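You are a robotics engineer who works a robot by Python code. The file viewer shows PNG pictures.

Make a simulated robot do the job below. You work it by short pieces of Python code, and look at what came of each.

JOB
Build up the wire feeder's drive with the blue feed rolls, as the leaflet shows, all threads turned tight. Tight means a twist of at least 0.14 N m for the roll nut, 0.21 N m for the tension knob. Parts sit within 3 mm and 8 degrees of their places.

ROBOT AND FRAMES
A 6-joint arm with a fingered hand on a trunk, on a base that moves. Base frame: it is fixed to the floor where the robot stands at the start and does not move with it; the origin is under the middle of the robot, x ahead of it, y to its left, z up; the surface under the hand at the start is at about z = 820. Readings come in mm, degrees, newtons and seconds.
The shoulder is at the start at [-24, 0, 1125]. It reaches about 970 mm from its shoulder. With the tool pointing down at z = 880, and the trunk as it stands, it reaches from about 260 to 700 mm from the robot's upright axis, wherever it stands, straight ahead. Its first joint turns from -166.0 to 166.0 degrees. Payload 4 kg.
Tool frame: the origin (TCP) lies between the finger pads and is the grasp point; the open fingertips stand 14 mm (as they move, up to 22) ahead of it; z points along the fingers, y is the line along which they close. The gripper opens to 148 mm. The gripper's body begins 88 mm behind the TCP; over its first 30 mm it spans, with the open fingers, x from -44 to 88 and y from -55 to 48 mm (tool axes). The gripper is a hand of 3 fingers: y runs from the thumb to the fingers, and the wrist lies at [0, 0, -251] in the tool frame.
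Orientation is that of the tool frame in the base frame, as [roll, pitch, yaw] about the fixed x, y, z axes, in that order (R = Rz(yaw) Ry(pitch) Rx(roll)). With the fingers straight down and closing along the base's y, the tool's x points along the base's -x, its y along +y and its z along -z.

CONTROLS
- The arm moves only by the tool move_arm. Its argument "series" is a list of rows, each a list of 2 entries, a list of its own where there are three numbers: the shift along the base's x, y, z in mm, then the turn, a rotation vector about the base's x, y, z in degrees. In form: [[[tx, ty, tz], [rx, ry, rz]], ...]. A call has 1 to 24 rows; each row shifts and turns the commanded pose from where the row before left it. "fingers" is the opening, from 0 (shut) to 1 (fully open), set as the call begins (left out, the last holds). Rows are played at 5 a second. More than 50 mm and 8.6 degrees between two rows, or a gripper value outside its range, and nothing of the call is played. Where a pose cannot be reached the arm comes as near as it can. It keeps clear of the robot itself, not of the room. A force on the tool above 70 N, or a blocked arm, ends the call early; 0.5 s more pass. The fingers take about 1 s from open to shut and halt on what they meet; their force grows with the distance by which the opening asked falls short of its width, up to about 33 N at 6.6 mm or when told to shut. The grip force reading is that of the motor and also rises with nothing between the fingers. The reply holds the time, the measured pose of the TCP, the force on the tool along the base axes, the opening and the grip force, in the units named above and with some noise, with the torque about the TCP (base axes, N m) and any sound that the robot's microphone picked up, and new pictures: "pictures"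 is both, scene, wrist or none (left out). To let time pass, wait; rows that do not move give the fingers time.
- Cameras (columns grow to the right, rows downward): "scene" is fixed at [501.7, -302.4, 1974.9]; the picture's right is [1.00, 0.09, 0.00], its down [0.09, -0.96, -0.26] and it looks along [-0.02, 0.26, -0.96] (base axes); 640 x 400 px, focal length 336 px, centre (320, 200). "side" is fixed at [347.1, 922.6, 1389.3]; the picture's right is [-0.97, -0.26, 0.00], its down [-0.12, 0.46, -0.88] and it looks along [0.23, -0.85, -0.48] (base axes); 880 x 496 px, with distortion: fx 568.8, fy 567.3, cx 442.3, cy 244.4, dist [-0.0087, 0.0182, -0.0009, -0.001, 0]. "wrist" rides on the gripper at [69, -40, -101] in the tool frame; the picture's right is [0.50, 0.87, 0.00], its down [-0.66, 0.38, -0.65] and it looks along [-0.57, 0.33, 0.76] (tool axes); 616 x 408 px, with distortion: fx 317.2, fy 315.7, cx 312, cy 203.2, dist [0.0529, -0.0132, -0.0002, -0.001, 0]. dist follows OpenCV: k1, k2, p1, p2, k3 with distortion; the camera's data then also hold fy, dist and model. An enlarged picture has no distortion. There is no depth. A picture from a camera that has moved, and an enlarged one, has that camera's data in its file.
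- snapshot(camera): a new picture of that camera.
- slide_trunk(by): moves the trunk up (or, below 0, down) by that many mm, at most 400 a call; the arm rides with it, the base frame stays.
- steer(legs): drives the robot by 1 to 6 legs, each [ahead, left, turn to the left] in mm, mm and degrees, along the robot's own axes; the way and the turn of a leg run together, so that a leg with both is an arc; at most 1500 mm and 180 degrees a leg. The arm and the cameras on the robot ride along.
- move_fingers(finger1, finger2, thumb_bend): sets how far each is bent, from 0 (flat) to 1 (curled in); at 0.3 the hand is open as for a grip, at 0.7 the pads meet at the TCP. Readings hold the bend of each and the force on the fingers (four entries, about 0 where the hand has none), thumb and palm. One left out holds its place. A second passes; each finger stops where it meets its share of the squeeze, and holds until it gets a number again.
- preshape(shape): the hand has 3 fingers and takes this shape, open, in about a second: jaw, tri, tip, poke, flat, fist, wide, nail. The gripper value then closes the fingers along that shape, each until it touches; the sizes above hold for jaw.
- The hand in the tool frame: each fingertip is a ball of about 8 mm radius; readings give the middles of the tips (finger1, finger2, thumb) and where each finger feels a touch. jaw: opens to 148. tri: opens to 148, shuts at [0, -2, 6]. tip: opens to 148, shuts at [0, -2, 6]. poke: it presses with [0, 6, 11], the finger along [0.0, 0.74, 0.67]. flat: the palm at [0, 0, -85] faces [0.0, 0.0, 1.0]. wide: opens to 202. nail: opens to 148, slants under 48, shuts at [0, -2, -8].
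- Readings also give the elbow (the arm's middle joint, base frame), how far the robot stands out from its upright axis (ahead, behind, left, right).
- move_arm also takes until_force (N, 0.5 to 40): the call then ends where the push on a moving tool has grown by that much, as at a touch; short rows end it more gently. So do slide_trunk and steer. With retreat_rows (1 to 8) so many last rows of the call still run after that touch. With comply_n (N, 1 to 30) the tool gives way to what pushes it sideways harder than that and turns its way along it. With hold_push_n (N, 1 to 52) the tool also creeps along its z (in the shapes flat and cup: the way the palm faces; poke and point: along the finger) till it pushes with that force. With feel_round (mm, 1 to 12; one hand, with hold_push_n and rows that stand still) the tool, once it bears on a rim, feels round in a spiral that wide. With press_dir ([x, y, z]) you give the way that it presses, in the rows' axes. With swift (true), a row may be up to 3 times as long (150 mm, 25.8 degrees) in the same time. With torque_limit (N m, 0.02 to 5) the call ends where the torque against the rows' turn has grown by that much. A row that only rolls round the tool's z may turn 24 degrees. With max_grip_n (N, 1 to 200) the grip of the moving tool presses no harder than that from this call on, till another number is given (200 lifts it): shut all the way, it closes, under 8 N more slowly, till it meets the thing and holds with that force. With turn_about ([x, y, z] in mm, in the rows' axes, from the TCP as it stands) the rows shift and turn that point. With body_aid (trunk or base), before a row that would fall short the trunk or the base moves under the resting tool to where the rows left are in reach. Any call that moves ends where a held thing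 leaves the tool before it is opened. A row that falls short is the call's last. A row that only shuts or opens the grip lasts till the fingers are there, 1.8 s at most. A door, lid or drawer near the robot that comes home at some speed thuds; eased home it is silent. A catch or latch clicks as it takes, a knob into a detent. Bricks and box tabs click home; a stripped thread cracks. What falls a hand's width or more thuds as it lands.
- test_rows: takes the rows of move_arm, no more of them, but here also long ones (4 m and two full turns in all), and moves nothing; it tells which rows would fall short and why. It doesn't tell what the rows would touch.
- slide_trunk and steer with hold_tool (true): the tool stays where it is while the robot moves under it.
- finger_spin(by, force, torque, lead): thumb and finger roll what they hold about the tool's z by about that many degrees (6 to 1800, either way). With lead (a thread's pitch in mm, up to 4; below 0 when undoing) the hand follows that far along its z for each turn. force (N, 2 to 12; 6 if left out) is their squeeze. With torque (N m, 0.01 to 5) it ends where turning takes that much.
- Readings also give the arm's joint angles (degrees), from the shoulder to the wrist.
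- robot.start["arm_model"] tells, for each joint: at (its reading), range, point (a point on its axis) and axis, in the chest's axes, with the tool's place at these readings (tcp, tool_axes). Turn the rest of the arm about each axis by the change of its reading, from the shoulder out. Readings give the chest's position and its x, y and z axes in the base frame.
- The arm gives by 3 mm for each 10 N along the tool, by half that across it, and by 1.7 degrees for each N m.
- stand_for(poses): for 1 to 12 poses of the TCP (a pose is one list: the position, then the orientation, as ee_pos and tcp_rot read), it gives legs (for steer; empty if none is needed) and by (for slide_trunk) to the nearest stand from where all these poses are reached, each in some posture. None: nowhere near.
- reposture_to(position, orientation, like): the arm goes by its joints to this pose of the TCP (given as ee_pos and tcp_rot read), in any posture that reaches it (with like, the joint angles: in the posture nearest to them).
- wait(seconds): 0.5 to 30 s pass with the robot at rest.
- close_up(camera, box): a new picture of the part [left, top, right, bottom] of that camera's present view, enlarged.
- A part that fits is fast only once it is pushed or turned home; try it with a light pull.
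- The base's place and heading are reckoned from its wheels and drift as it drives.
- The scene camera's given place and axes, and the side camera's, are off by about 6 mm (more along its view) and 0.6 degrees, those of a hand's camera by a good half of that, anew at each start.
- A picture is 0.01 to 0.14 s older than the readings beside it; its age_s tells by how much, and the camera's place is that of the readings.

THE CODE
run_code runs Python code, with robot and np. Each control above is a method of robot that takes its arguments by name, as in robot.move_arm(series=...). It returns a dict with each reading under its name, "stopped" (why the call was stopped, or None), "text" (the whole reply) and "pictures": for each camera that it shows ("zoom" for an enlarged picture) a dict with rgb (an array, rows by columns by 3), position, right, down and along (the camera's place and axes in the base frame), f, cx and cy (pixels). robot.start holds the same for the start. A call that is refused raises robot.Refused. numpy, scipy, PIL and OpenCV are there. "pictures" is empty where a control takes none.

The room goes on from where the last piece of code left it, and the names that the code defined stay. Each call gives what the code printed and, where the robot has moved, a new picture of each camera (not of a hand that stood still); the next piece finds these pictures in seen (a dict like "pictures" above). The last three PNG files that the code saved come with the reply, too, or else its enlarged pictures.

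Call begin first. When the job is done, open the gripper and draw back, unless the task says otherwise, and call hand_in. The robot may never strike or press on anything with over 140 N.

Request:
begin()

```text
The code runs in /workdir/runs/start0.
t: 0.0
ee_pos: [284.2, 196.7, 1159.7]
tcp_rot: [179.9, 0.1, 180.0]
wrist_force: [0.4, -0.5, 0.4]
ft_torque: [0.05, 0.02, 0.01]
gripper_width: 148.1
grip_force: 0.1
shape: jaw
bend: [0.3, 0.3, 0.3]
finger forces: [0.0, 0.0, 0.0, 0.0, 0.0, 0.0]
fingertips: [[70.7, 41.8, 5.8], [-71.6, 40.9, 6.1], [-0.7, -82.3, 5.4]]
joint angles: [-36.4, -7.5, 0.0, 112.5, -4.8, 68.9, -52.1]
elbow: [16.0, -7.0, 1497.8]
trunk travel left (down, up): [-275.0, 42.0]
robot x, y, heading: [-1.2, 2.2, -0.0]
stands out: [366.0, 278.0, 350.0, 260.0]
chest position: [-54.4, 0.5, 1128.7]
chest axes: [[0.9912, 0.0, -0.1322], [0.0, 1.0, 0.0], [0.1322, 0.0, 0.9912]]
at 0 s; pictures: scene, wrist, side
```

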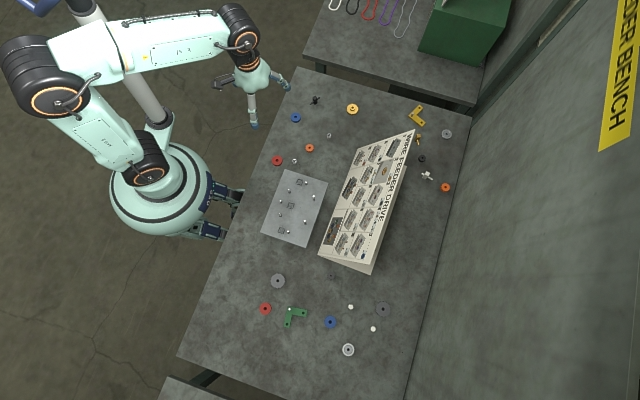

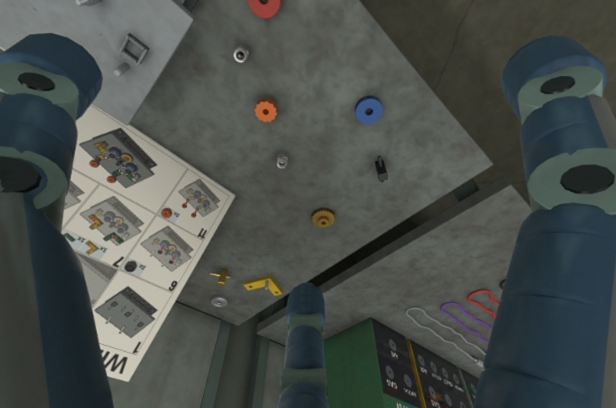

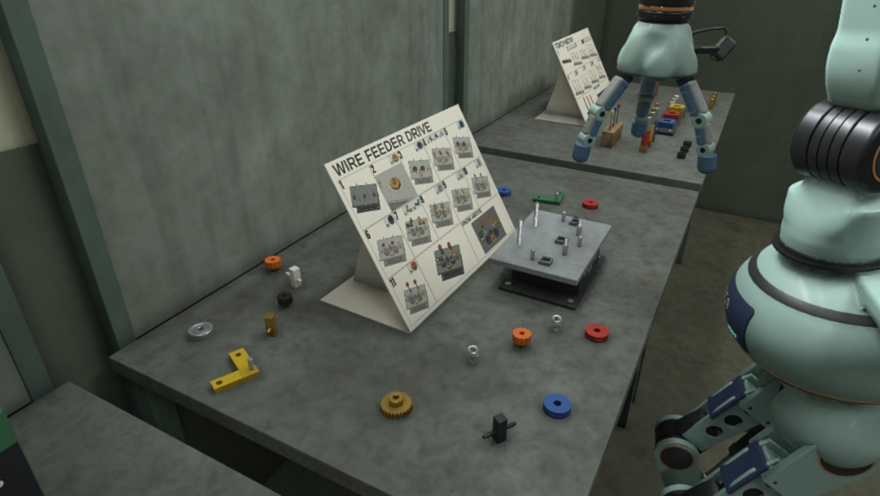

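```python
print(robot.start.keys())
print(robot.start["arm_model"])
r=robot.close_up(camera="side", box=[310,90,530,340])
print(r["pictures"]["zoom"]["rgb"].shape, {k:v for k,v in r["pictures"]["zoom"].items() if k!='rgb'})
r=robot.close_up(camera="scene", box=[300,120,440,280])
```

```text
dict_keys(['stopped', 'text', 't', 'ee_pos', 'tcp_rot', 'wrist_force', 'ft_torque', 'gripper_width', 'grip_force', 'shape', 'bend', 'finger forces', 'fingertips', 'joint angles', 'elbow', 'trunk travel left (down, up)', 'robot x, y, heading', 'stands out', 'chest position', 'chest axes', 'pictures', 'arm_model'])
{'at': [-36.43, -7.49, 0.0, 112.49, -4.84, 68.94, -52.06], 'range': [[-164.0, 164.0], [-84.0, 118.0], [0.0, 0.0], [2.0, 147.0], [-164.0, 164.0], [-115.0, 115.0], [-172.0, 172.0]], 'point': [[30.0, 0.0, -167.5], [30.0, 0.0, 0.0], [18.2, -8.7, 111.4], [21.1, -6.6, 376.2], [114.9, 62.7, 384.3], [297.6, 197.5, 323.4], [306.8, 197.5, 254.0]], 'axis': [[0.0, 0.0, -1.0], [-0.5939, 0.8046, 0.0], [0.0, 0.0, 0.0], [-0.5939, 0.8046, 0.0], [0.7771, 0.5736, -0.2589], [-0.6093, 0.7887, -0.0814], [0.1323, -0.0001, -0.9912]], 'slides': [False, False, False, False, False, False, False], 'tcp': [330.7, 197.5, 74.9], 'tool_axes': [[-0.9912, 0.0001, -0.1323], [0.0001, 1.0, -0.0001], [0.1323, -0.0001, -0.9912]]}
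(497, 880, 3) {'position': array([ 347.1,  922.6, 1389.3]), 'right': array([-0.9664, -0.2571,  0.    ]), 'down': array([-0.1224,  0.4601, -0.8794]), 'along': array([ 0.2261, -0.8498, -0.4761]), 'f': 1128.1, 'cx': 484.1, 'cy': 306.9, 'age_s': 0.09}
at 0 s; pictures: 002_zoom.png, 003_zoom.png
```

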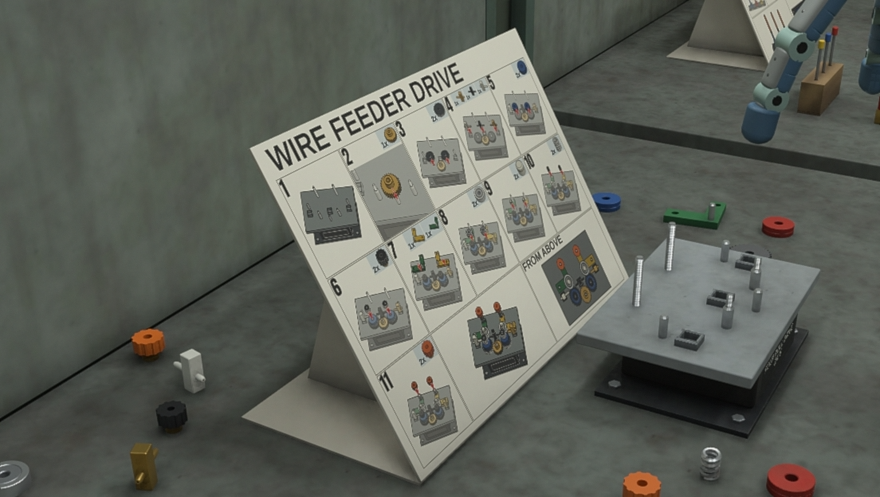

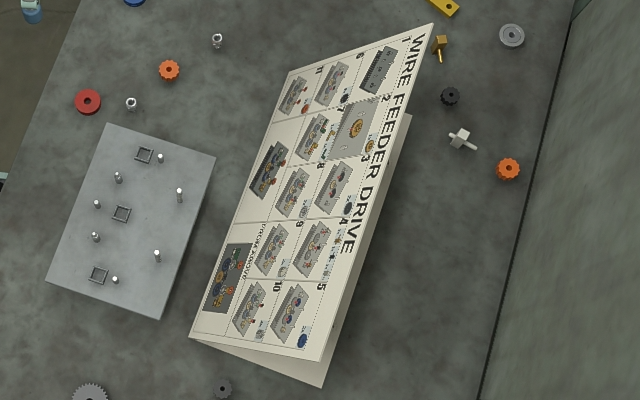

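```python
r=robot.close_up(camera="side", box=[330,140,440,230])
r=robot.close_up(camera="side", box=[395,115,505,205])
r=robot.close_up(camera="side", box=[360,200,520,320])
```

```text
at 0 s; pictures: 004_zoom.png, 005_zoom.png, 006_zoom.png
```

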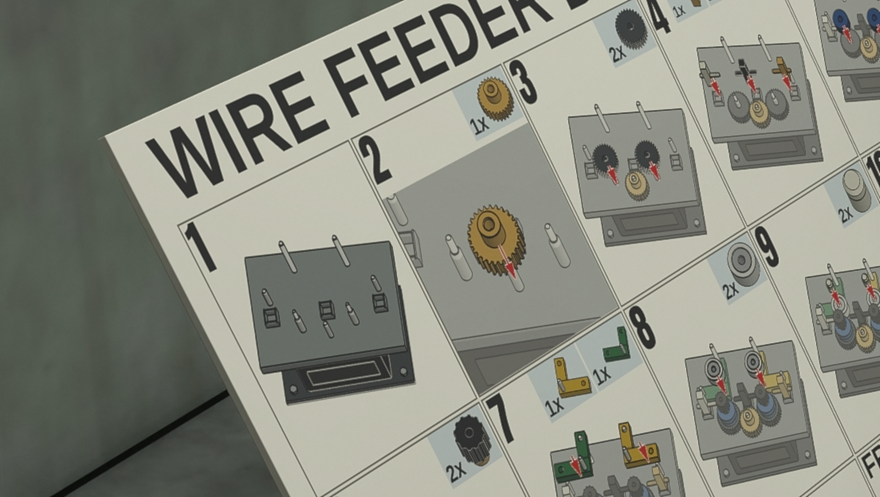

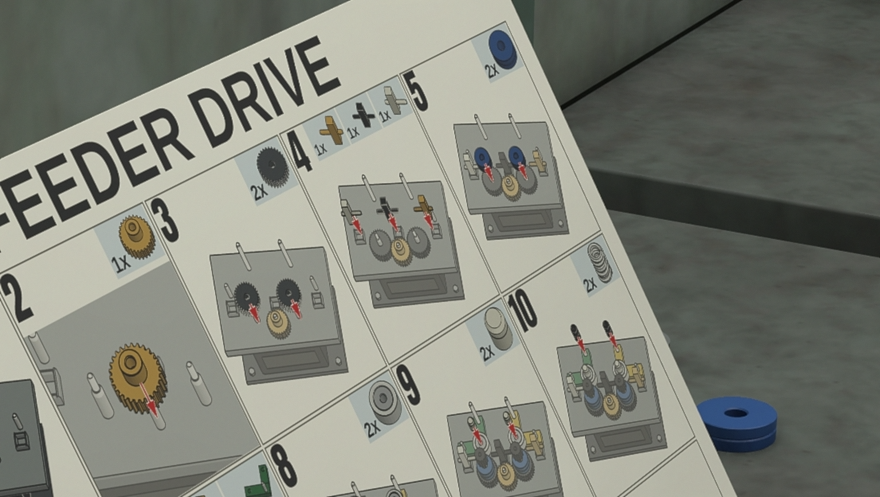

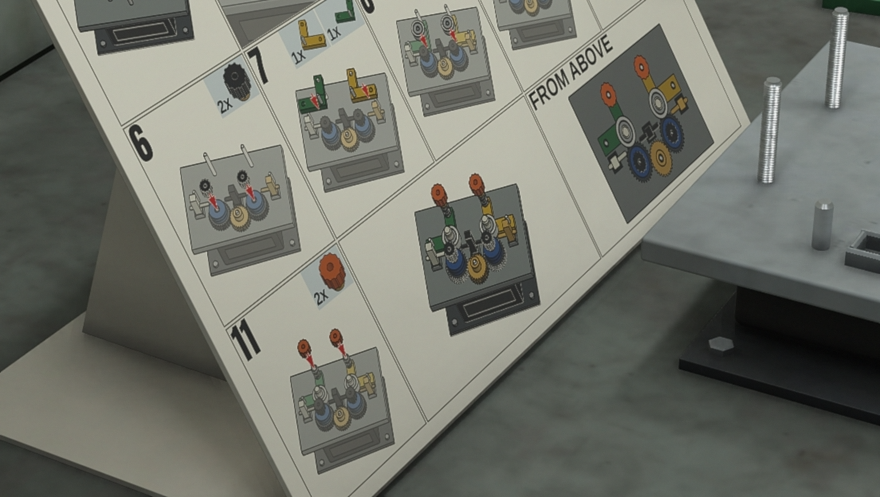

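```python
import cv2
from PIL import Image
from scipy.spatial.transform import Rotation as Rot
def ray(p,u,v):
    if 'dist' in p and p.get('dist') is not None:
        K=np.array([[p['f'],0,p['cx']],[0,p.get('fy',p['f']),p['cy']],[0,0,1.]])
        x,y=cv2.undistortPoints(np.array([[[u,v]]],float),K,np.array(p['dist'],float))[0,0]
    else:
        x=(u-p['cx'])/p['f']; y=(v-p['cy'])/p.get('fy',p['f'])
    d=np.array(p['along'])+x*np.array(p['right'])+y*np.array(p['down'])
    return np.array(p['position'],float), d/np.linalg.norm(d)
def bp(p,u,v,z):
    o,d=ray(p,u,v); return o+d*(z-o[2])/d[2]
def proj(p,X):
    X=np.atleast_2d(np.array(X,float))-np.array(p['position'])
    c=np.stack([X@p['right'],X@p['down'],X@p['along']],1)
    if 'dist' in p and p.get('dist') is not None:
        K=np.array([[p['f'],0,p['cx']],[0,p.get('fy',p['f']),p['cy']],[0,0,1.]])
        return cv2.projectPoints(c,np.zeros(3),np.zeros(3),K,np.array(p['dist'],float))[0][:,0]
    return np.stack([p['cx']+p['f']*c[:,0]/c[:,2],p['cy']+p.get('fy',p['f'])*c[:,1]/c[:,2]],1)
def tri(obs):
    A=np.zeros((3,3));b=np.zeros(3)
    for p,u,v in obs:
        o,d=ray(p,u,v);M=np.eye(3)-np.outer(d,d);A+=M;b+=M@o
    X=np.linalg.solve(A,b)
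    return X,[np.round(proj(p,X)[0]-[u,v],1).tolist() for p,u,v in obs]
np.set_printoptions(precision=2,suppress=True)
def zoom(cam,box):
    return robot.close_up(camera=cam,box=[int(round(b)) for b in box])["pictures"]["zoom"]
print({k:v for k,v in robot.start['pictures']['wrist'].items() if k!='rgb'})
zA=zoom("scene",[250,80,410,180])
zB=zoom("scene",[240,265,400,365])
zC=zoom("scene",[340,95,500,195])
```

```text
{'position': array([ 215.3,  158. , 1260.8]), 'right': array([-0.5 ,  0.87,  0.  ]), 'down': array([0.66, 0.38, 0.65]), 'along': array([ 0.57,  0.33, -0.76]), 'f': 317.2, 'cx': 312.0, 'cy': 203.2, 'fy': 315.7, 'dist': array([ 0.05, -0.01, -0.  , -0.  ,  0.  ]), 'model': 'radial', 'age_s': 0.052}
at 0 s; pictures: 007_zoom.png, 008_zoom.png, 009_zoom.png
```

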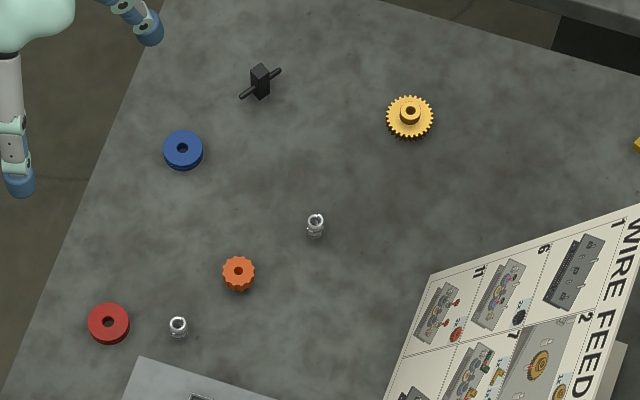

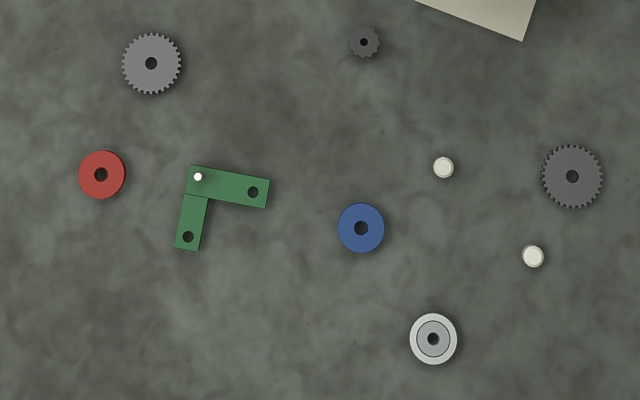

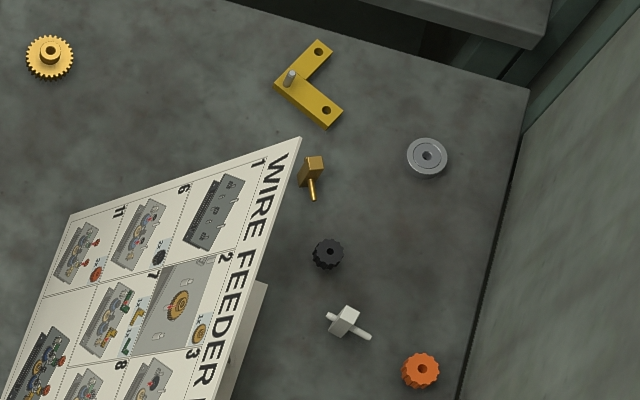

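```python
P={}
for n,p,u,v,h in [('guide_black',zA,260,85,15),('brassgear',zA,410,117,8),('blue1',zA,183,148,10),('spring1',zA,315,222,15),('knob1',zA,238,271,14),('red1',zA,108,322,10),('spring2',zA,178,324,15),
 ('gear1',zB,151,63,8),('nut1',zB,364,42,10),('red2',zB,101,174,10),('green_pin',zB,198,177,25),('green_h1',zB,253,192,8),('green_h2',zB,188,237,8),('blue2',zB,361,228,10),('cap1',zB,443,167,10),('cap2',zB,533,256,10),('gear2',zB,572,176,8),('bearing1',zB,433,339,10),
 ('yel_pin',zC,291,74,25),('yel_h1',zC,319,51,8),('yel_h2',zC,326,110,8),('guide_brass',zC,313,170,15),('bearing2',zC,427,155,10),('nut2',zC,329,252,10),('guide_white',zC,346,322,15),('knob2',zC,421,369,14)]:
    P[n]=bp(p,u,v,820+h); print(n,P[n])
sc=robot.start['pictures']['scene']
for u,v in [(297,67),(178,355),(473,115),(404,399),(284,169),(327,183),(305,247),(261,232)]:
    print((u,v),bp(sc,u,v,820),bp(sc,u,v,870))
sd=robot.start['pictures']['side']
for (a,b) in [((414,129),(325,164)),((373,273),(459,104)),((319,255),(515,231)),((357,148),(411,331)),((284,169),(575,281)),((261,232),(611,226))]:
    print(tri([(sc,*a),(sd,*b)]))
```

```text
guide_black [416.67 396.3  835.  ]
brassgear [562.1  379.74 828.  ]
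blue1 [350.29 325.6  830.  ]
spring1 [481.45 258.49 835.  ]
knob1 [415.29 203.28 834.  ]
red1 [302.08 143.82 830.  ]
spring2 [366.45 145.9  835.  ]
gear1 [ 358.66 -279.43  828.  ]
nut1 [ 533.1 -246.   830. ]
red2 [ 329.64 -370.19  830.  ]
green_pin [ 409.46 -364.29  845.  ]
green_h1 [ 453.77 -372.53  828.  ]
green_h2 [ 405.47 -411.54  828.  ]
blue2 [ 543.12 -391.56  830.  ]
cap1 [ 605.41 -338.77  830.  ]
cap2 [ 681.71 -399.69  830.  ]
gear2 [ 710.38 -335.96  828.  ]
bearing1 [ 606.57 -468.31  830.  ]
yel_pin [787.28 373.01 845.  ]
yel_h1 [817.71 410.27 828.  ]
yel_h2 [825.27 348.28 828.  ]
guide_brass [812.2  281.51 835.  ]
bearing2 [919.2  309.38 830.  ]
nut2 [829.5  203.34 830.  ]
guide_white [844.17 134.97 835.  ]
knob2 [911.31  97.26 834.  ]
(297, 67) [328.91 552.25 820.  ] [336.39 515.25 870.  ]
(178, 355) [  72.56 -535.56  820.  ] [  91.14 -525.47  870.  ]
(473, 115) [1023.27  403.16  820.  ] [1000.69  372.62  870.  ]
(404, 399) [ 787.6  -592.89  820.  ] [ 775.22 -580.31  870.  ]
(284, 169) [330.04 117.1  820.  ] [337.47  98.94 870.  ]
(327, 183) [491.21  78.26 820.  ] [491.66  61.78 870.  ]
(305, 247) [ 436.45 -158.73  820.  ] [ 439.27 -164.95  870.  ]
(261, 232) [ 278.9  -121.35  820.  ] [ 288.55 -129.18  870.  ]
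(array([ 730.17,  178.4 , 1086.03]), [[-0.3, 0.1], [-0.6, -0.2]])
(array([ 627.74, -243.07, 1079.8 ]), [[-2.7, 0.3], [-3.3, -0.6]])
(array([ 482.22, -182.5 ,  825.87]), [[-1.4, 0.0], [-2.2, -0.1]])
(array([587.88, 220.37, 829.26]), [[-0.5, 0.1], [-1.0, -0.2]])
(array([339.97,  92.82, 886.84]), [[-0.0, -0.0], [-0.0, 0.0]])
(array([ 287.45, -131.83,  886.91]), [[-1.3, -0.1], [-2.3, 0.1]])
at 0 s; pictures: none, as the robot has not moved
```

```python
S={'r':robot.start}
def upd(r):
    if 'ee_pos' in r: S['r']=r
    return r
def Rm(rpy): return Rot.from_euler('xyz',rpy,degrees=True)
def pos(): return np.array(S['r']['ee_pos'],float)
def rot(): return Rm(S['r']['tcp_rot'])
def Rdown(yaw): # yaw = rotation about base z from the start orientation
    return Rot.from_euler('z',yaw,degrees=True)*Rm([180,0,180])
def st(r=None):
    r=r or S['r']
    print('t',r['t'],'pos',r['ee_pos'],'rot',r['tcp_rot'],'F',r['wrist_force'],'T',r['ft_torque'],'w',r['gripper_width'],'gf',r['grip_force'],'stop',r['stopped'])
def mkrows(dp,drv,step=40,astep=8):
    n=int(max(1,np.ceil(np.linalg.norm(dp)/step),np.ceil(np.linalg.norm(drv)/astep)))
    return [[(np.array(dp)/n).tolist(),(np.array(drv)/n).tolist()] for i in range(n)]
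def mv(rows,**kw):
    kw.setdefault('pictures','none')
    r=None
    for i in range(0,len(rows),24):
        r=upd(robot.move_arm(series=rows[i:i+24],**kw))
        if r['stopped']: print('STOPPED',r['stopped']); break
    return r
def delta(p,R=None):
    dp=np.array(p,float)-pos()
    drv=(R*rot().inv()).as_rotvec(degrees=True) if R is not None else np.zeros(3)
    return dp,drv
def goto(p,R=None,step=40,astep=8,**kw):
    dp,drv=delta(p,R)
    return mv(mkrows(dp,drv,step,astep),**kw)
dp,drv=delta([440,40,1140],Rdown(-44))
print(robot.test_rows(series=mkrows(dp,drv))['text'])
r=goto([440,40,1140],Rdown(-44)); print(r['text'])
```

```text
every row is in reach
fingertips at the last pose, as now bent (base frame): [[417.0, 120.0, 1134.0], [519.0, 21.0, 1134.0], [383.0, -18.0, 1134.0]]
t: 1.8
ee_pos: [440.7, 40.3, 1140.3]
tcp_rot: [-179.8, -0.2, 135.9]
wrist_force: [-0.5, -0.7, 0.1]
ft_torque: [0.01, -0.02, 0.02]
gripper_width: 148.1
grip_force: 0.0
shape: jaw
bend: [0.3, 0.3, 0.3]
finger forces: [0.1, 0.0, 0.1, 0.0, 0.0, 0.0]
fingertips: [[70.7, 41.8, 5.8], [-71.6, 40.9, 6.1], [-0.7, -82.3, 5.4]]
joint angles: [-5.4, 7.0, 0.0, 96.3, -0.7, 69.3, -40.3]
elbow: [104.9, 8.3, 1477.5]
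joints allow a turn about the tool's z of: [210.0, -130.0]
trunk travel left (down, up): [-275.0, 42.0]
robot x, y, heading: [-1.2, 2.2, -0.0]
stands out: [530.0, 278.0, 351.0, 260.0]
chest position: [-54.9, 0.7, 1128.7]
chest axes: [[0.9913, 0.0, -0.1318], [0.0, 1.0, -0.0002], [0.1318, 0.0002, 0.9913]]
at 2 s; pictures: scene, wrist, side
```

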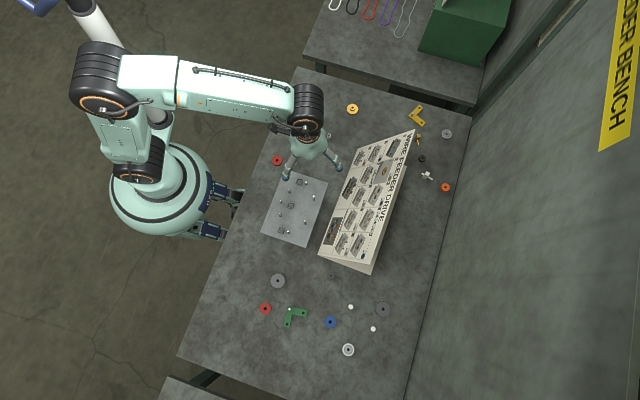

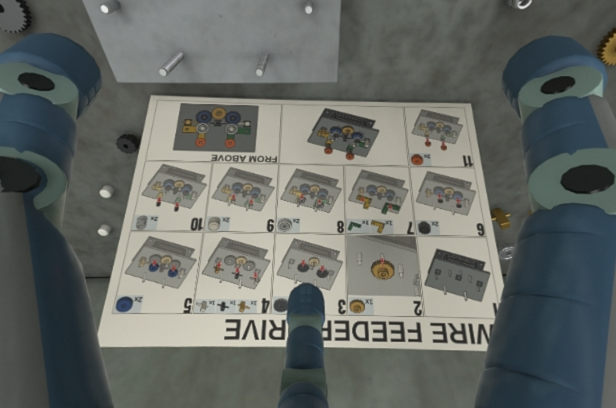

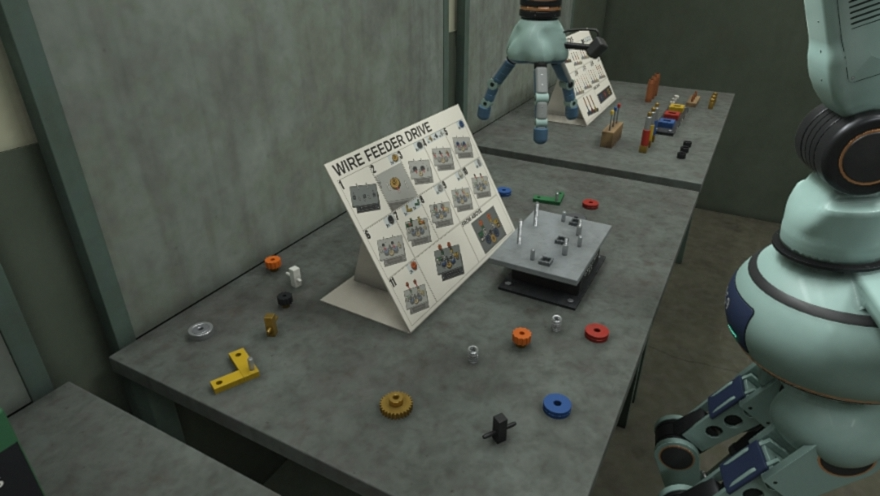

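```python
import os
def save(img,name,rot180=False,scale=1):
    im=Image.fromarray(np.asarray(img).astype(np.uint8))
    if rot180: im=im.rotate(180)
    if scale!=1: im=im.resize((int(im.width*scale),int(im.height*scale)),Image.LANCZOS)
    im.save(name)
z1=zoom("wrist",[165,95,275,168]); save(z1['rgb'],'a1.png',True,1.6)
z2=zoom("wrist",[290,95,400,168]); save(z2['rgb'],'a2.png',True,1.6)
z3=zoom("wrist",[185,235,305,315]); save(z3['rgb'],'a3.png',True,1.6)
print(z1['rgb'].shape,z1['f'])
```

```text
(411, 616, 3) 1784.2
at 2 s; pictures: a1.png, a2.png, a3.png
```

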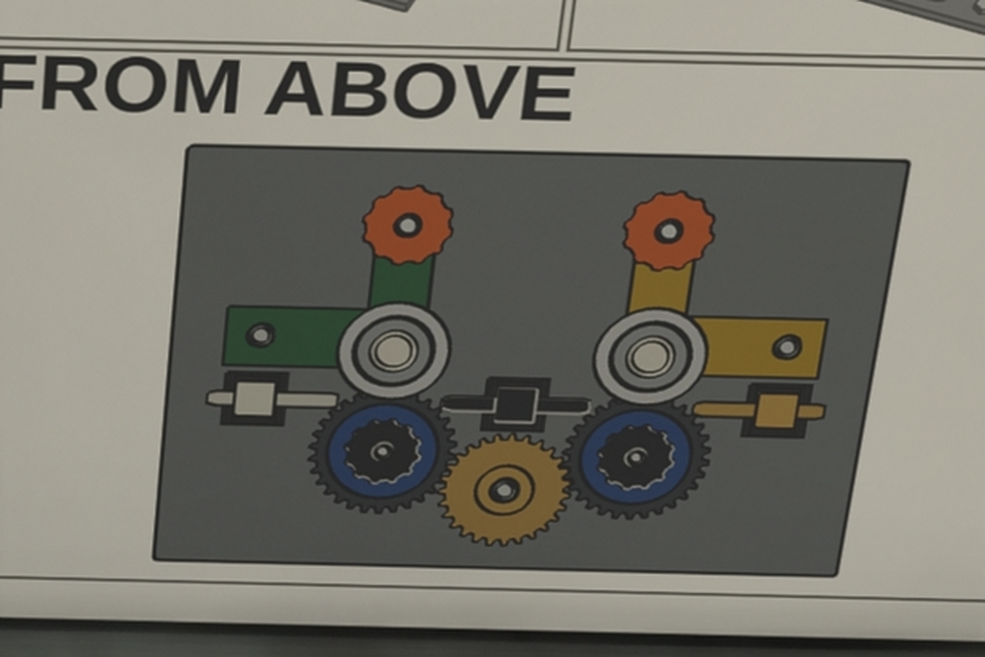

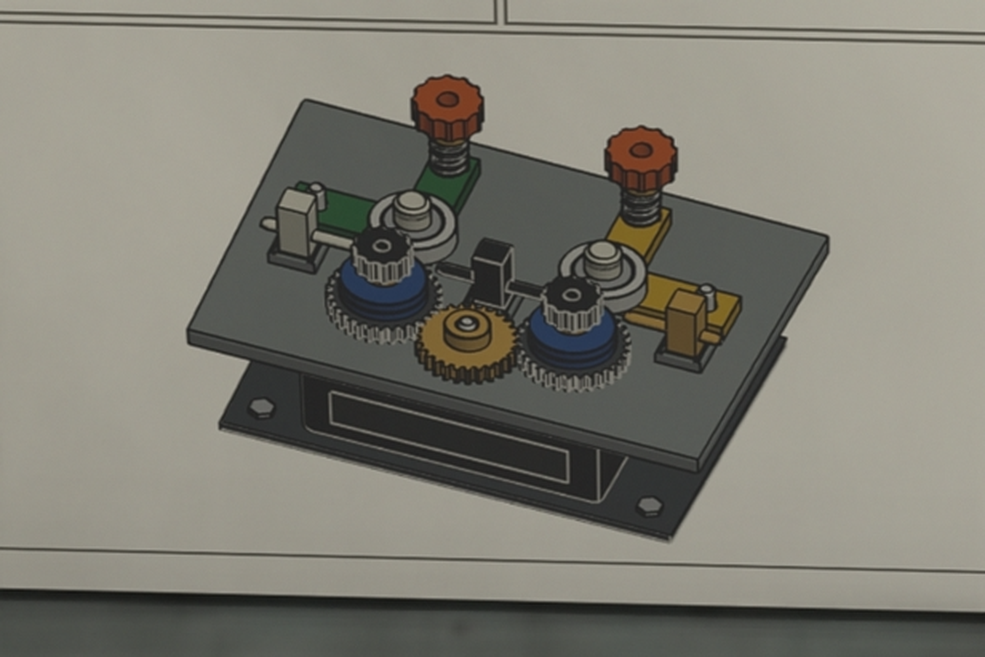

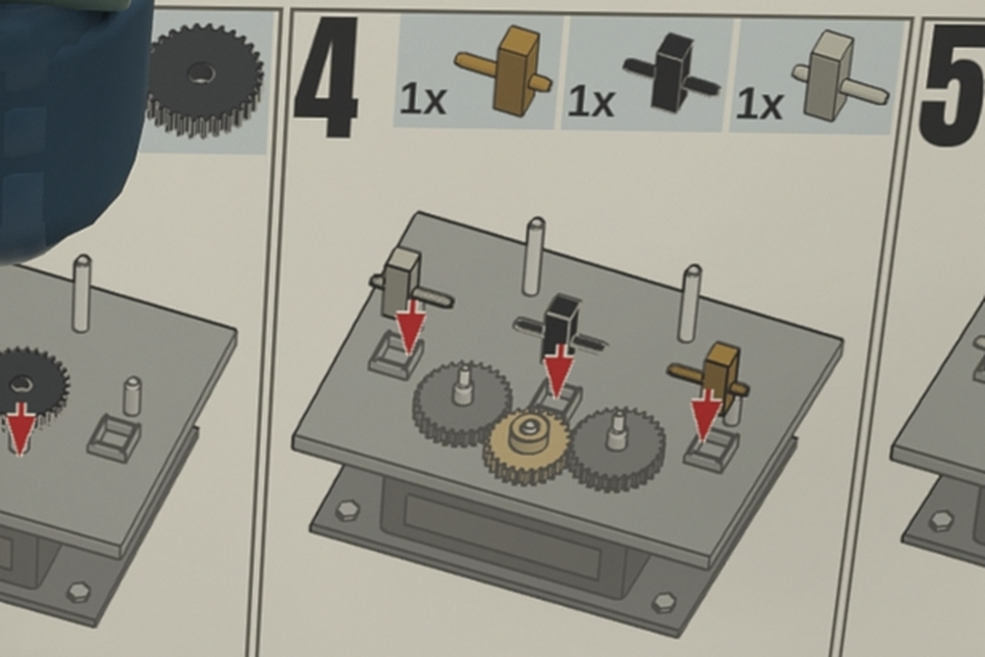

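```python
z1=zoom("wrist",[340,160,490,240]); save(z1['rgb'],'a1.png',True,2)
z2=zoom("wrist",[195,158,350,238]); save(z2['rgb'],'a2.png',True,2)
z3=zoom("wrist",[105,158,215,315]); save(z3['rgb'],'a3.png',True,2.5)
```

```text
at 2 s; pictures: a1.png, a2.png, a3.png
```

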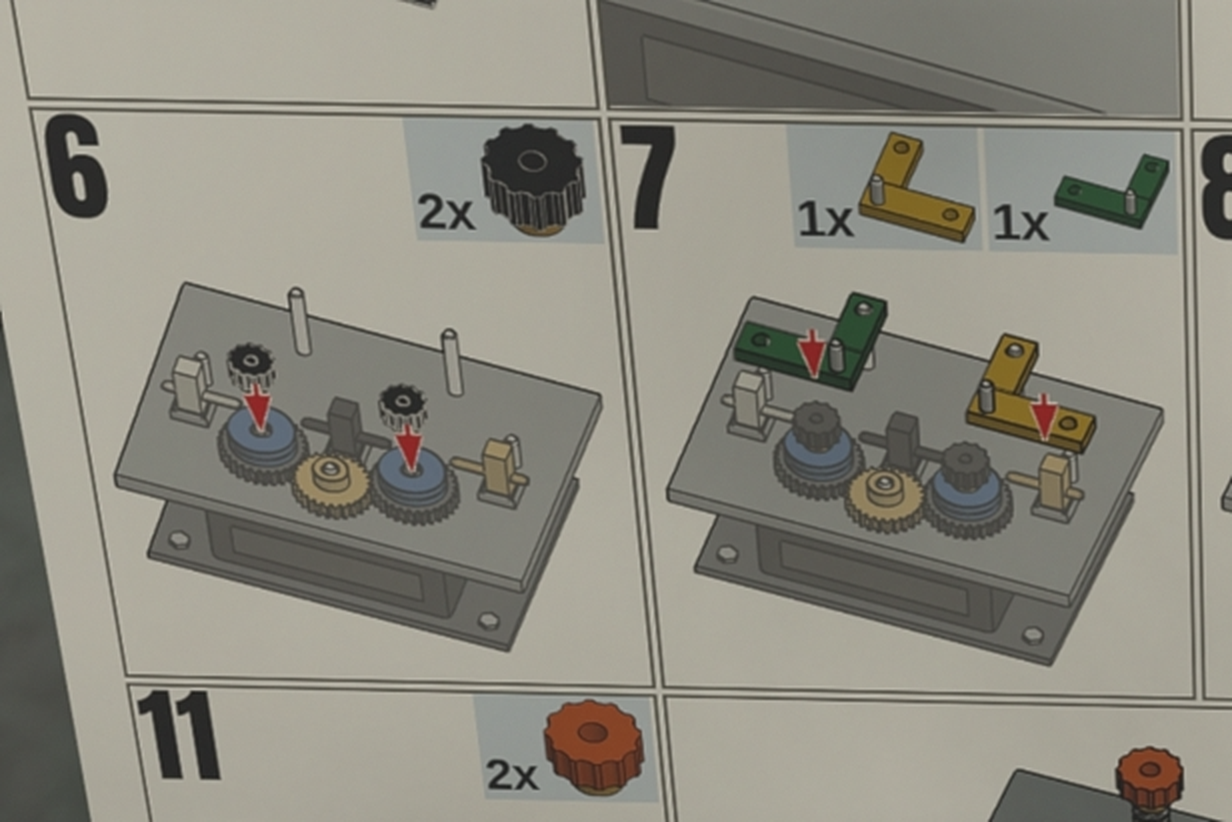

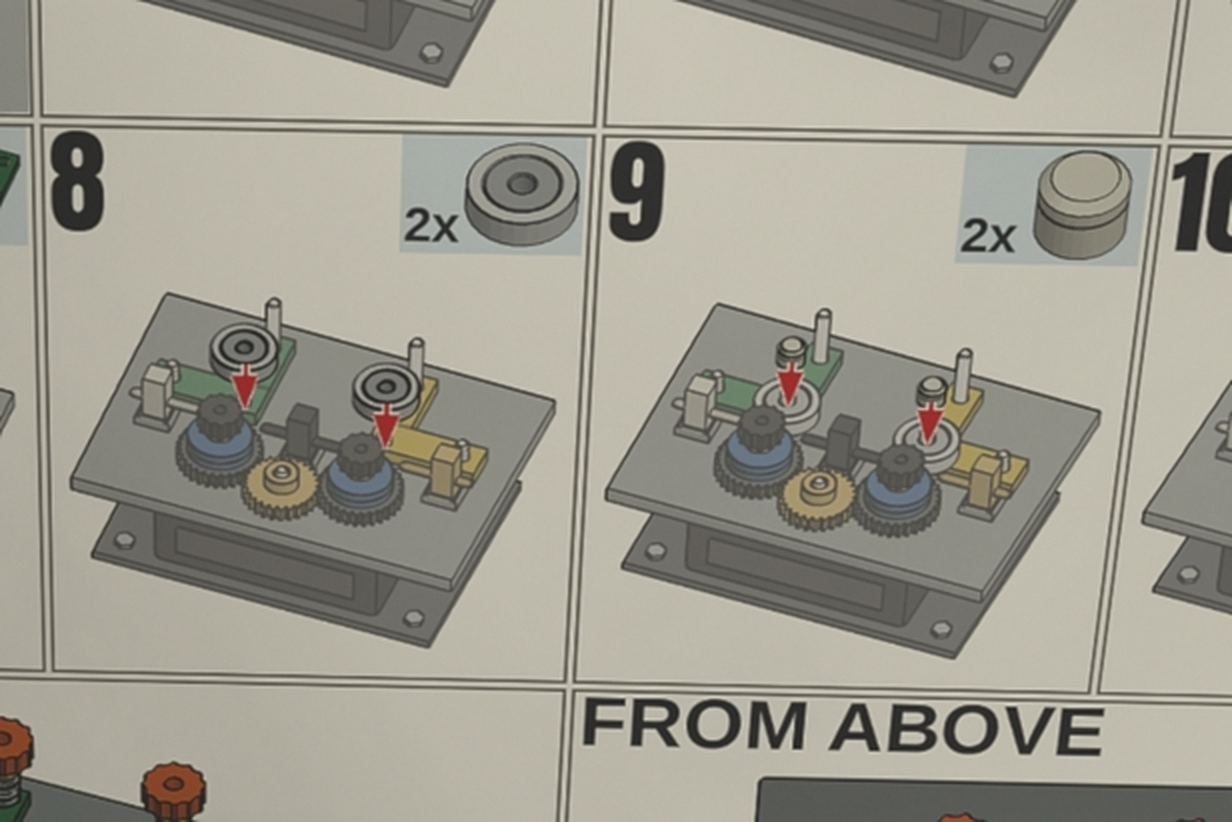

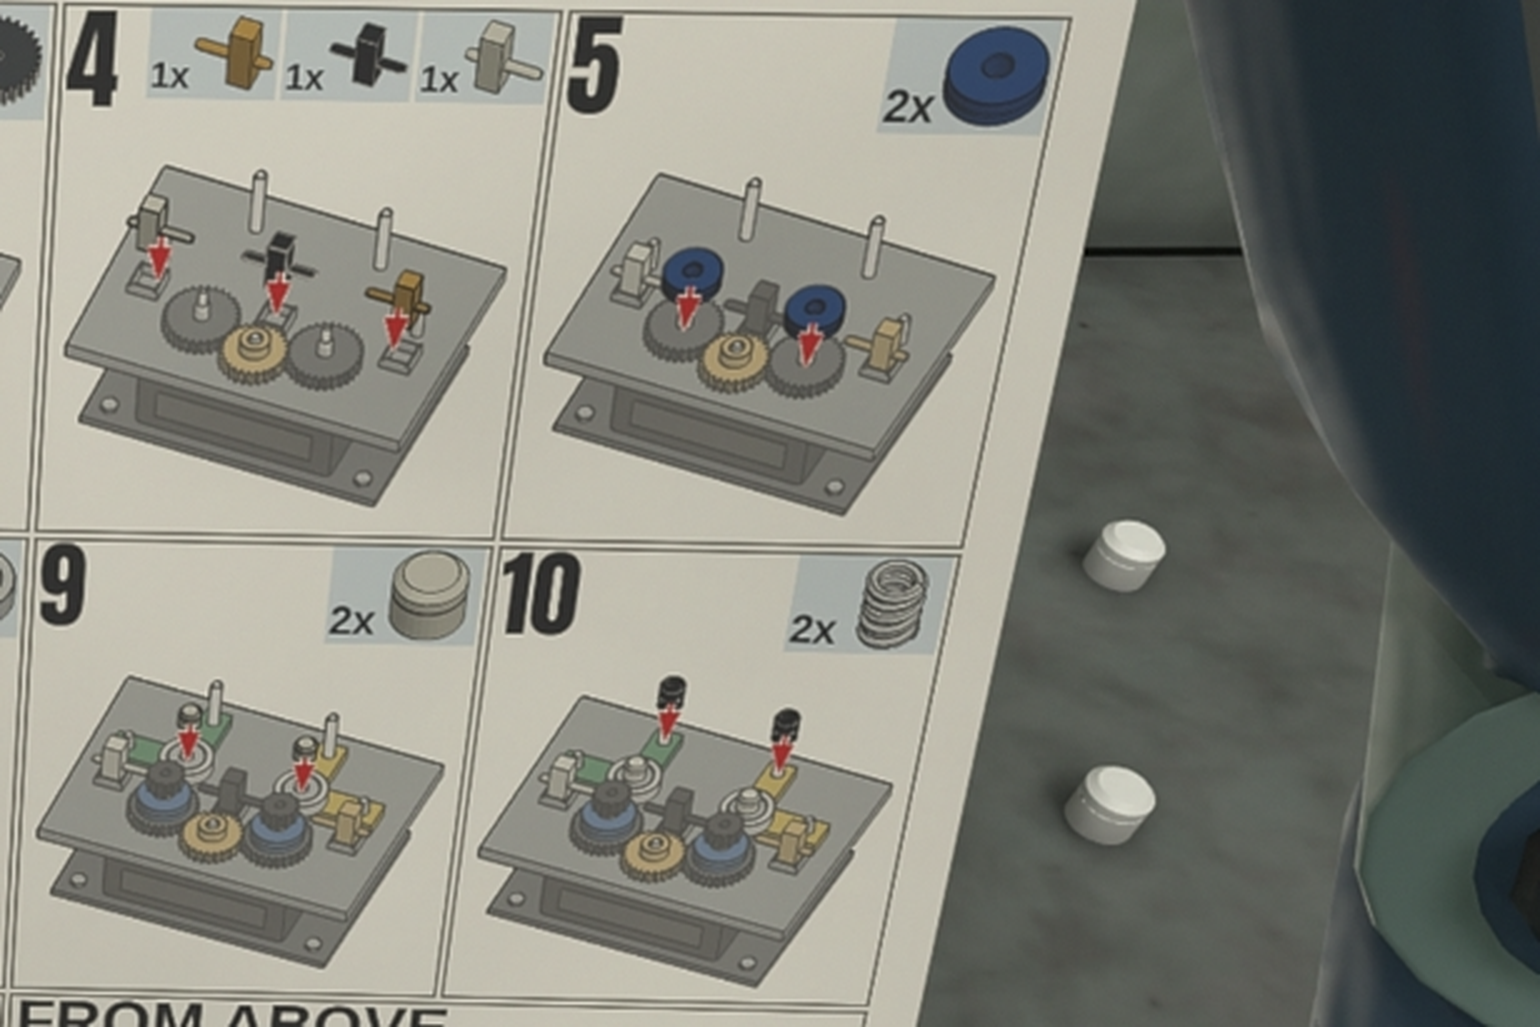

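```python
z1=zoom("wrist",[345,232,505,320]); save(z1['rgb'],'a1.png',True,2)
z2=zoom("wrist",[385,100,485,170]); save(z2['rgb'],'a2.png',True,1.6)
z3=zoom("wrist",[105,232,215,315]); save(z3['rgb'],'a3.png',True,1.6)
```

```text
at 2 s; pictures: a1.png, a2.png, a3.png
```

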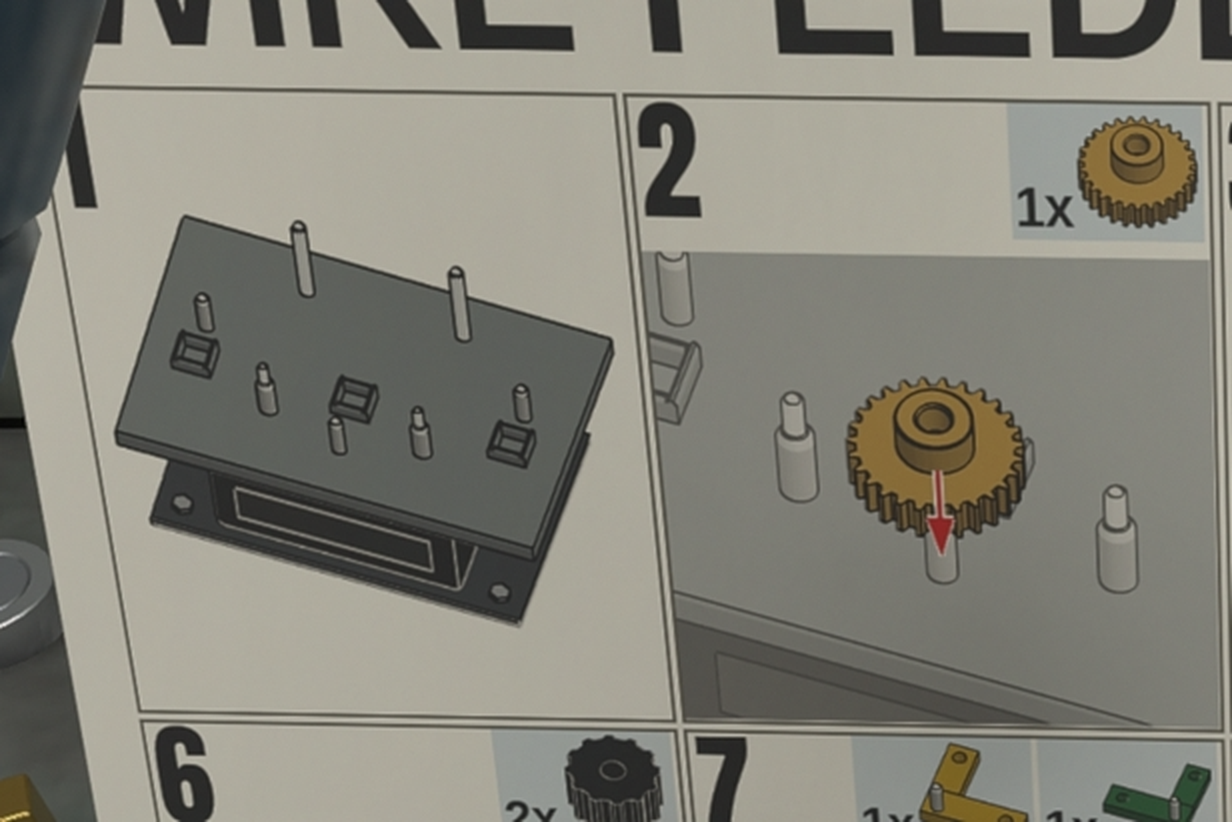

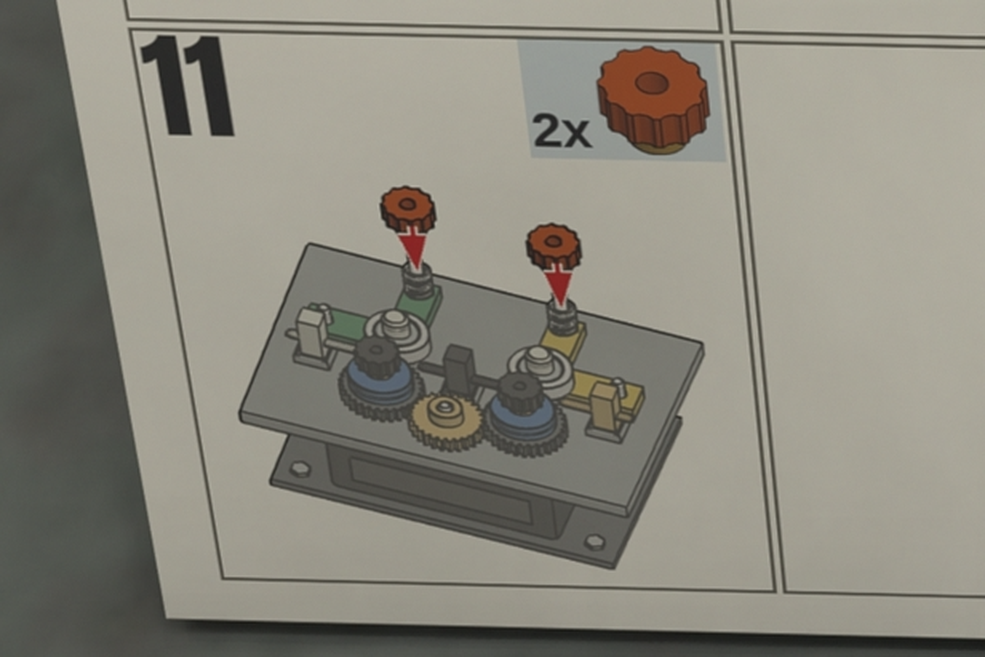

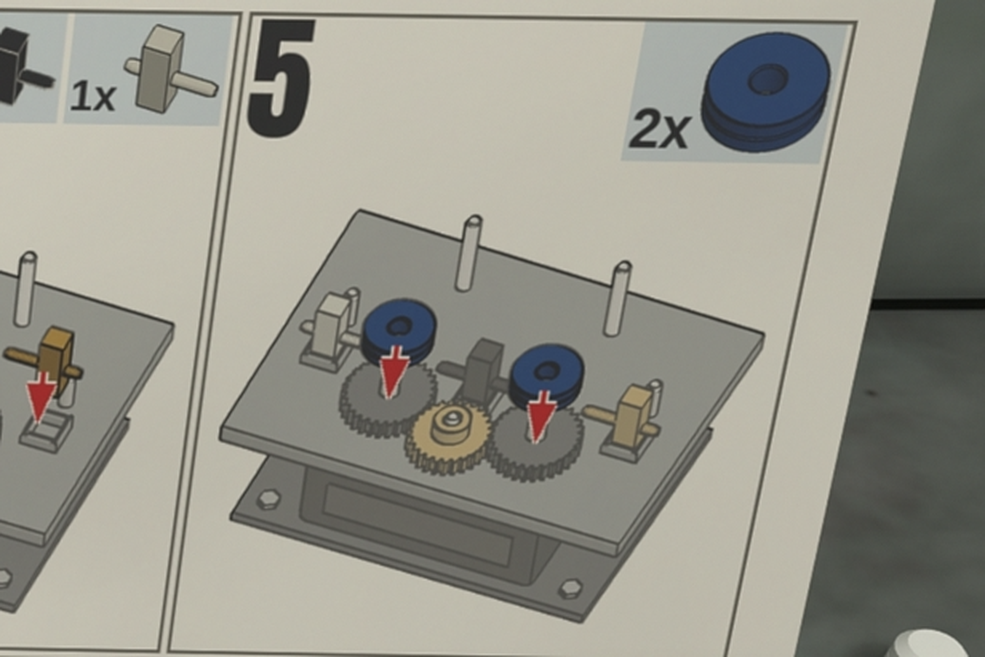

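```python
import time
for i in range(5):
    t0=time.time()
    r=robot.snapshot(camera='wrist'); p=r['pictures']['wrist']
    print(r.get('ee_pos'),r.get('tcp_rot'),p['position'],p['along'].tolist(),time.time()-t0)
print(r.keys())
for i in range(4):
    r=robot.wait(seconds=0.5); st(r)
for n in ['brassgear','gear2','bearing1','yel_pin','guide_brass','bearing2','nut2','guide_white','knob2']:
    q=P[n].copy(); q[2]=830
    r=robot.stand_for(poses=[q.tolist()+[180,0,180]]); print(n,r['text'])
```

```text
None None [ 363.9   61.  1240.1] [0.6322, -0.1581, -0.7585] 0.662933349609375
None None [ 363.9   61.  1240.1] [0.6322, -0.1581, -0.7585] 0.582801103591919
None None [ 363.9   61.  1240.1] [0.6322, -0.1581, -0.7585] 0.5270571708679199
None None [ 363.9   61.  1240.1] [0.6322, -0.1581, -0.7585] 0.4940502643585205
None None [ 363.9   61.  1240.1] [0.6322, -0.1581, -0.7585] 0.4888575077056885
dict_keys(['stopped', 'text', 'taken', 'pictures'])
t 2.3 pos [440.6, 40.3, 1140.3] rot [-179.8, -0.3, 135.9] F [0.3, -0.1, 0.2] T [0.04, 0.04, 0.0] w 148.1 gf 0.0 stop None
t 2.8 pos [440.7, 40.3, 1140.3] rot [-179.8, -0.3, 135.9] F [0.1, -0.1, 0.2] T [-0.02, 0.0, -0.04] w 148.1 gf 0.0 stop None
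t 3.3 pos [440.7, 40.3, 1140.3] rot [-179.8, -0.3, 135.9] F [-0.7, 0.2, -0.4] T [-0.02, 0.01, 0.0] w 148.1 gf 0.1 stop None
t 3.8 pos [440.7, 40.3, 1140.3] rot [-179.8, -0.3, 135.9] F [-0.6, 0.1, 0.0] T [-0.01, 0.02, 0.01] w 148.1 gf 0.2 stop None
brassgear legs: [[75.0, 150.0, 0.0]]
by: 0.0
gear2 legs: [[225.0, -75.0, 0.0]]
by: -200.0
bearing1 legs: [[150.0, -225.0, 0.0]]
by: -200.0
yel_pin legs: [[225.0, 225.0, 0.0]]
by: -200.0
guide_brass legs: [[225.0, 225.0, 0.0]]
by: -200.0
bearing2 legs: None
by: None
nut2 legs: [[225.0, 150.0, 0.0]]
by: -200.0
guide_white legs: [[225.0, 75.0, 0.0]]
by: -200.0
knob2 legs: None
by: None
at 4 s; pictures: scene, wrist, side
```

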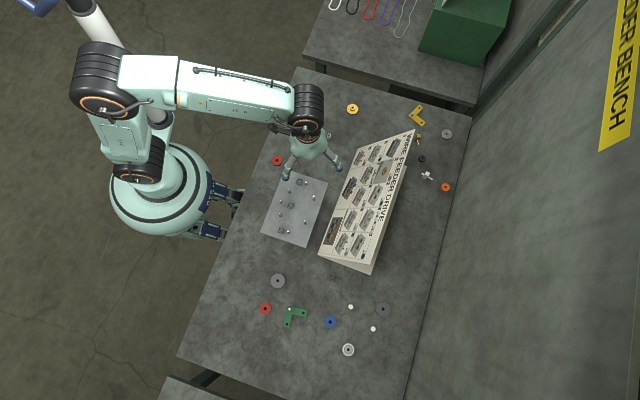

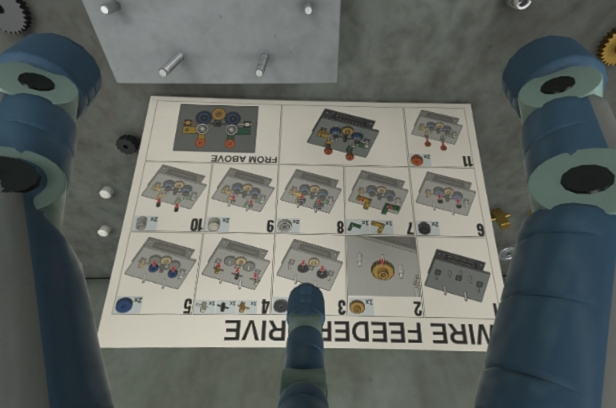

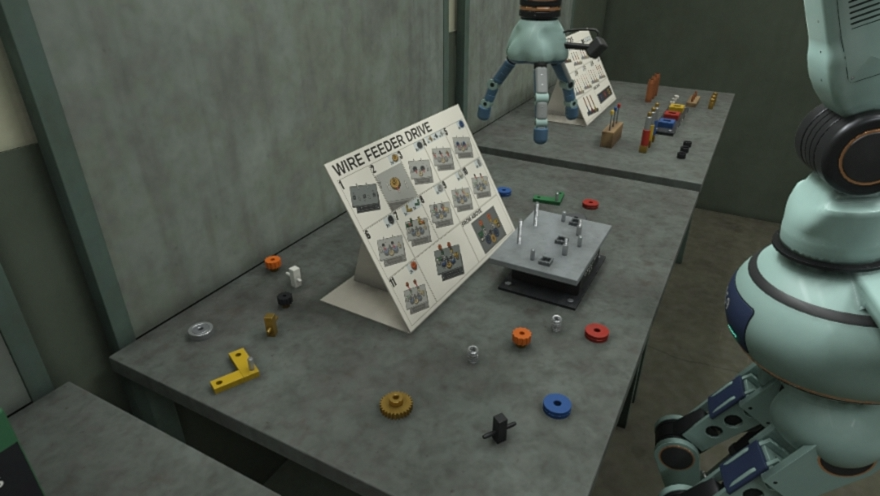

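```python
import pickle
CAMP=np.array([69,-40,-101.]); CAMZ=np.array([-0.57,0.33,0.76]); CAMZ/=np.linalg.norm(CAMZ)
def viewpose(target,R,dist):
    return np.array(target,float)-R.apply(CAMP+CAMZ*dist)
def snap(cam='wrist'):
    p=robot.snapshot(camera=cam)['pictures'][cam]; p['tcp']=pos(); p['R']=rot(); return p
def settle(s=0.5): return upd(robot.wait(seconds=s))
V=[]
V.append(snap())
C=np.array([385,-35,895.])
def tiltR(yaw,tilt):
    # lean the tool so that the camera looks more steeply down (tilt>0)
    return Rdown(yaw)*Rot.from_rotvec(np.array([0.5,0.866,0])*tilt,degrees=True)
for yaw,tilt,dist in [(-44,0,270),(-44,20,260),(0,0,270),(46,0,270),(0,-15,300),(-90,0,270),(-134,0,270),(-134,20,260),(-180,0,260),(-224,0,250)]:
    R=tiltR(yaw,tilt); p=viewpose(C,R,dist)
    print(yaw,tilt,p,R.apply(CAMZ))
```

```text
-44 0 [290.8  -11.59 998.04] [ 0.64 -0.16 -0.76]
-44 20 [ 334.14  -22.38 1015.68] [ 0.35 -0.09 -0.93]
0 0 [300.97 -83.6  998.04] [ 0.57  0.33 -0.76]
46 0 [ 361.59 -129.2   998.04] [ 0.16  0.64 -0.76]
0 -15 [ 259.23 -107.72  986.22] [ 0.72  0.41 -0.56]
-90 0 [336.4   49.03 998.04] [ 0.33 -0.57 -0.76]
-134 0 [408.41  59.2  998.04] [-0.16 -0.64 -0.76]
-134 20 [ 397.62   15.86 1015.68] [-0.09 -0.35 -0.93]
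-180 0 [463.36  10.32 990.48] [-0.57 -0.33 -0.76]
-224 0 [466.49 -55.26 982.93] [-0.64  0.16 -0.76]
at 4 s; pictures: none, as the robot has not moved
```

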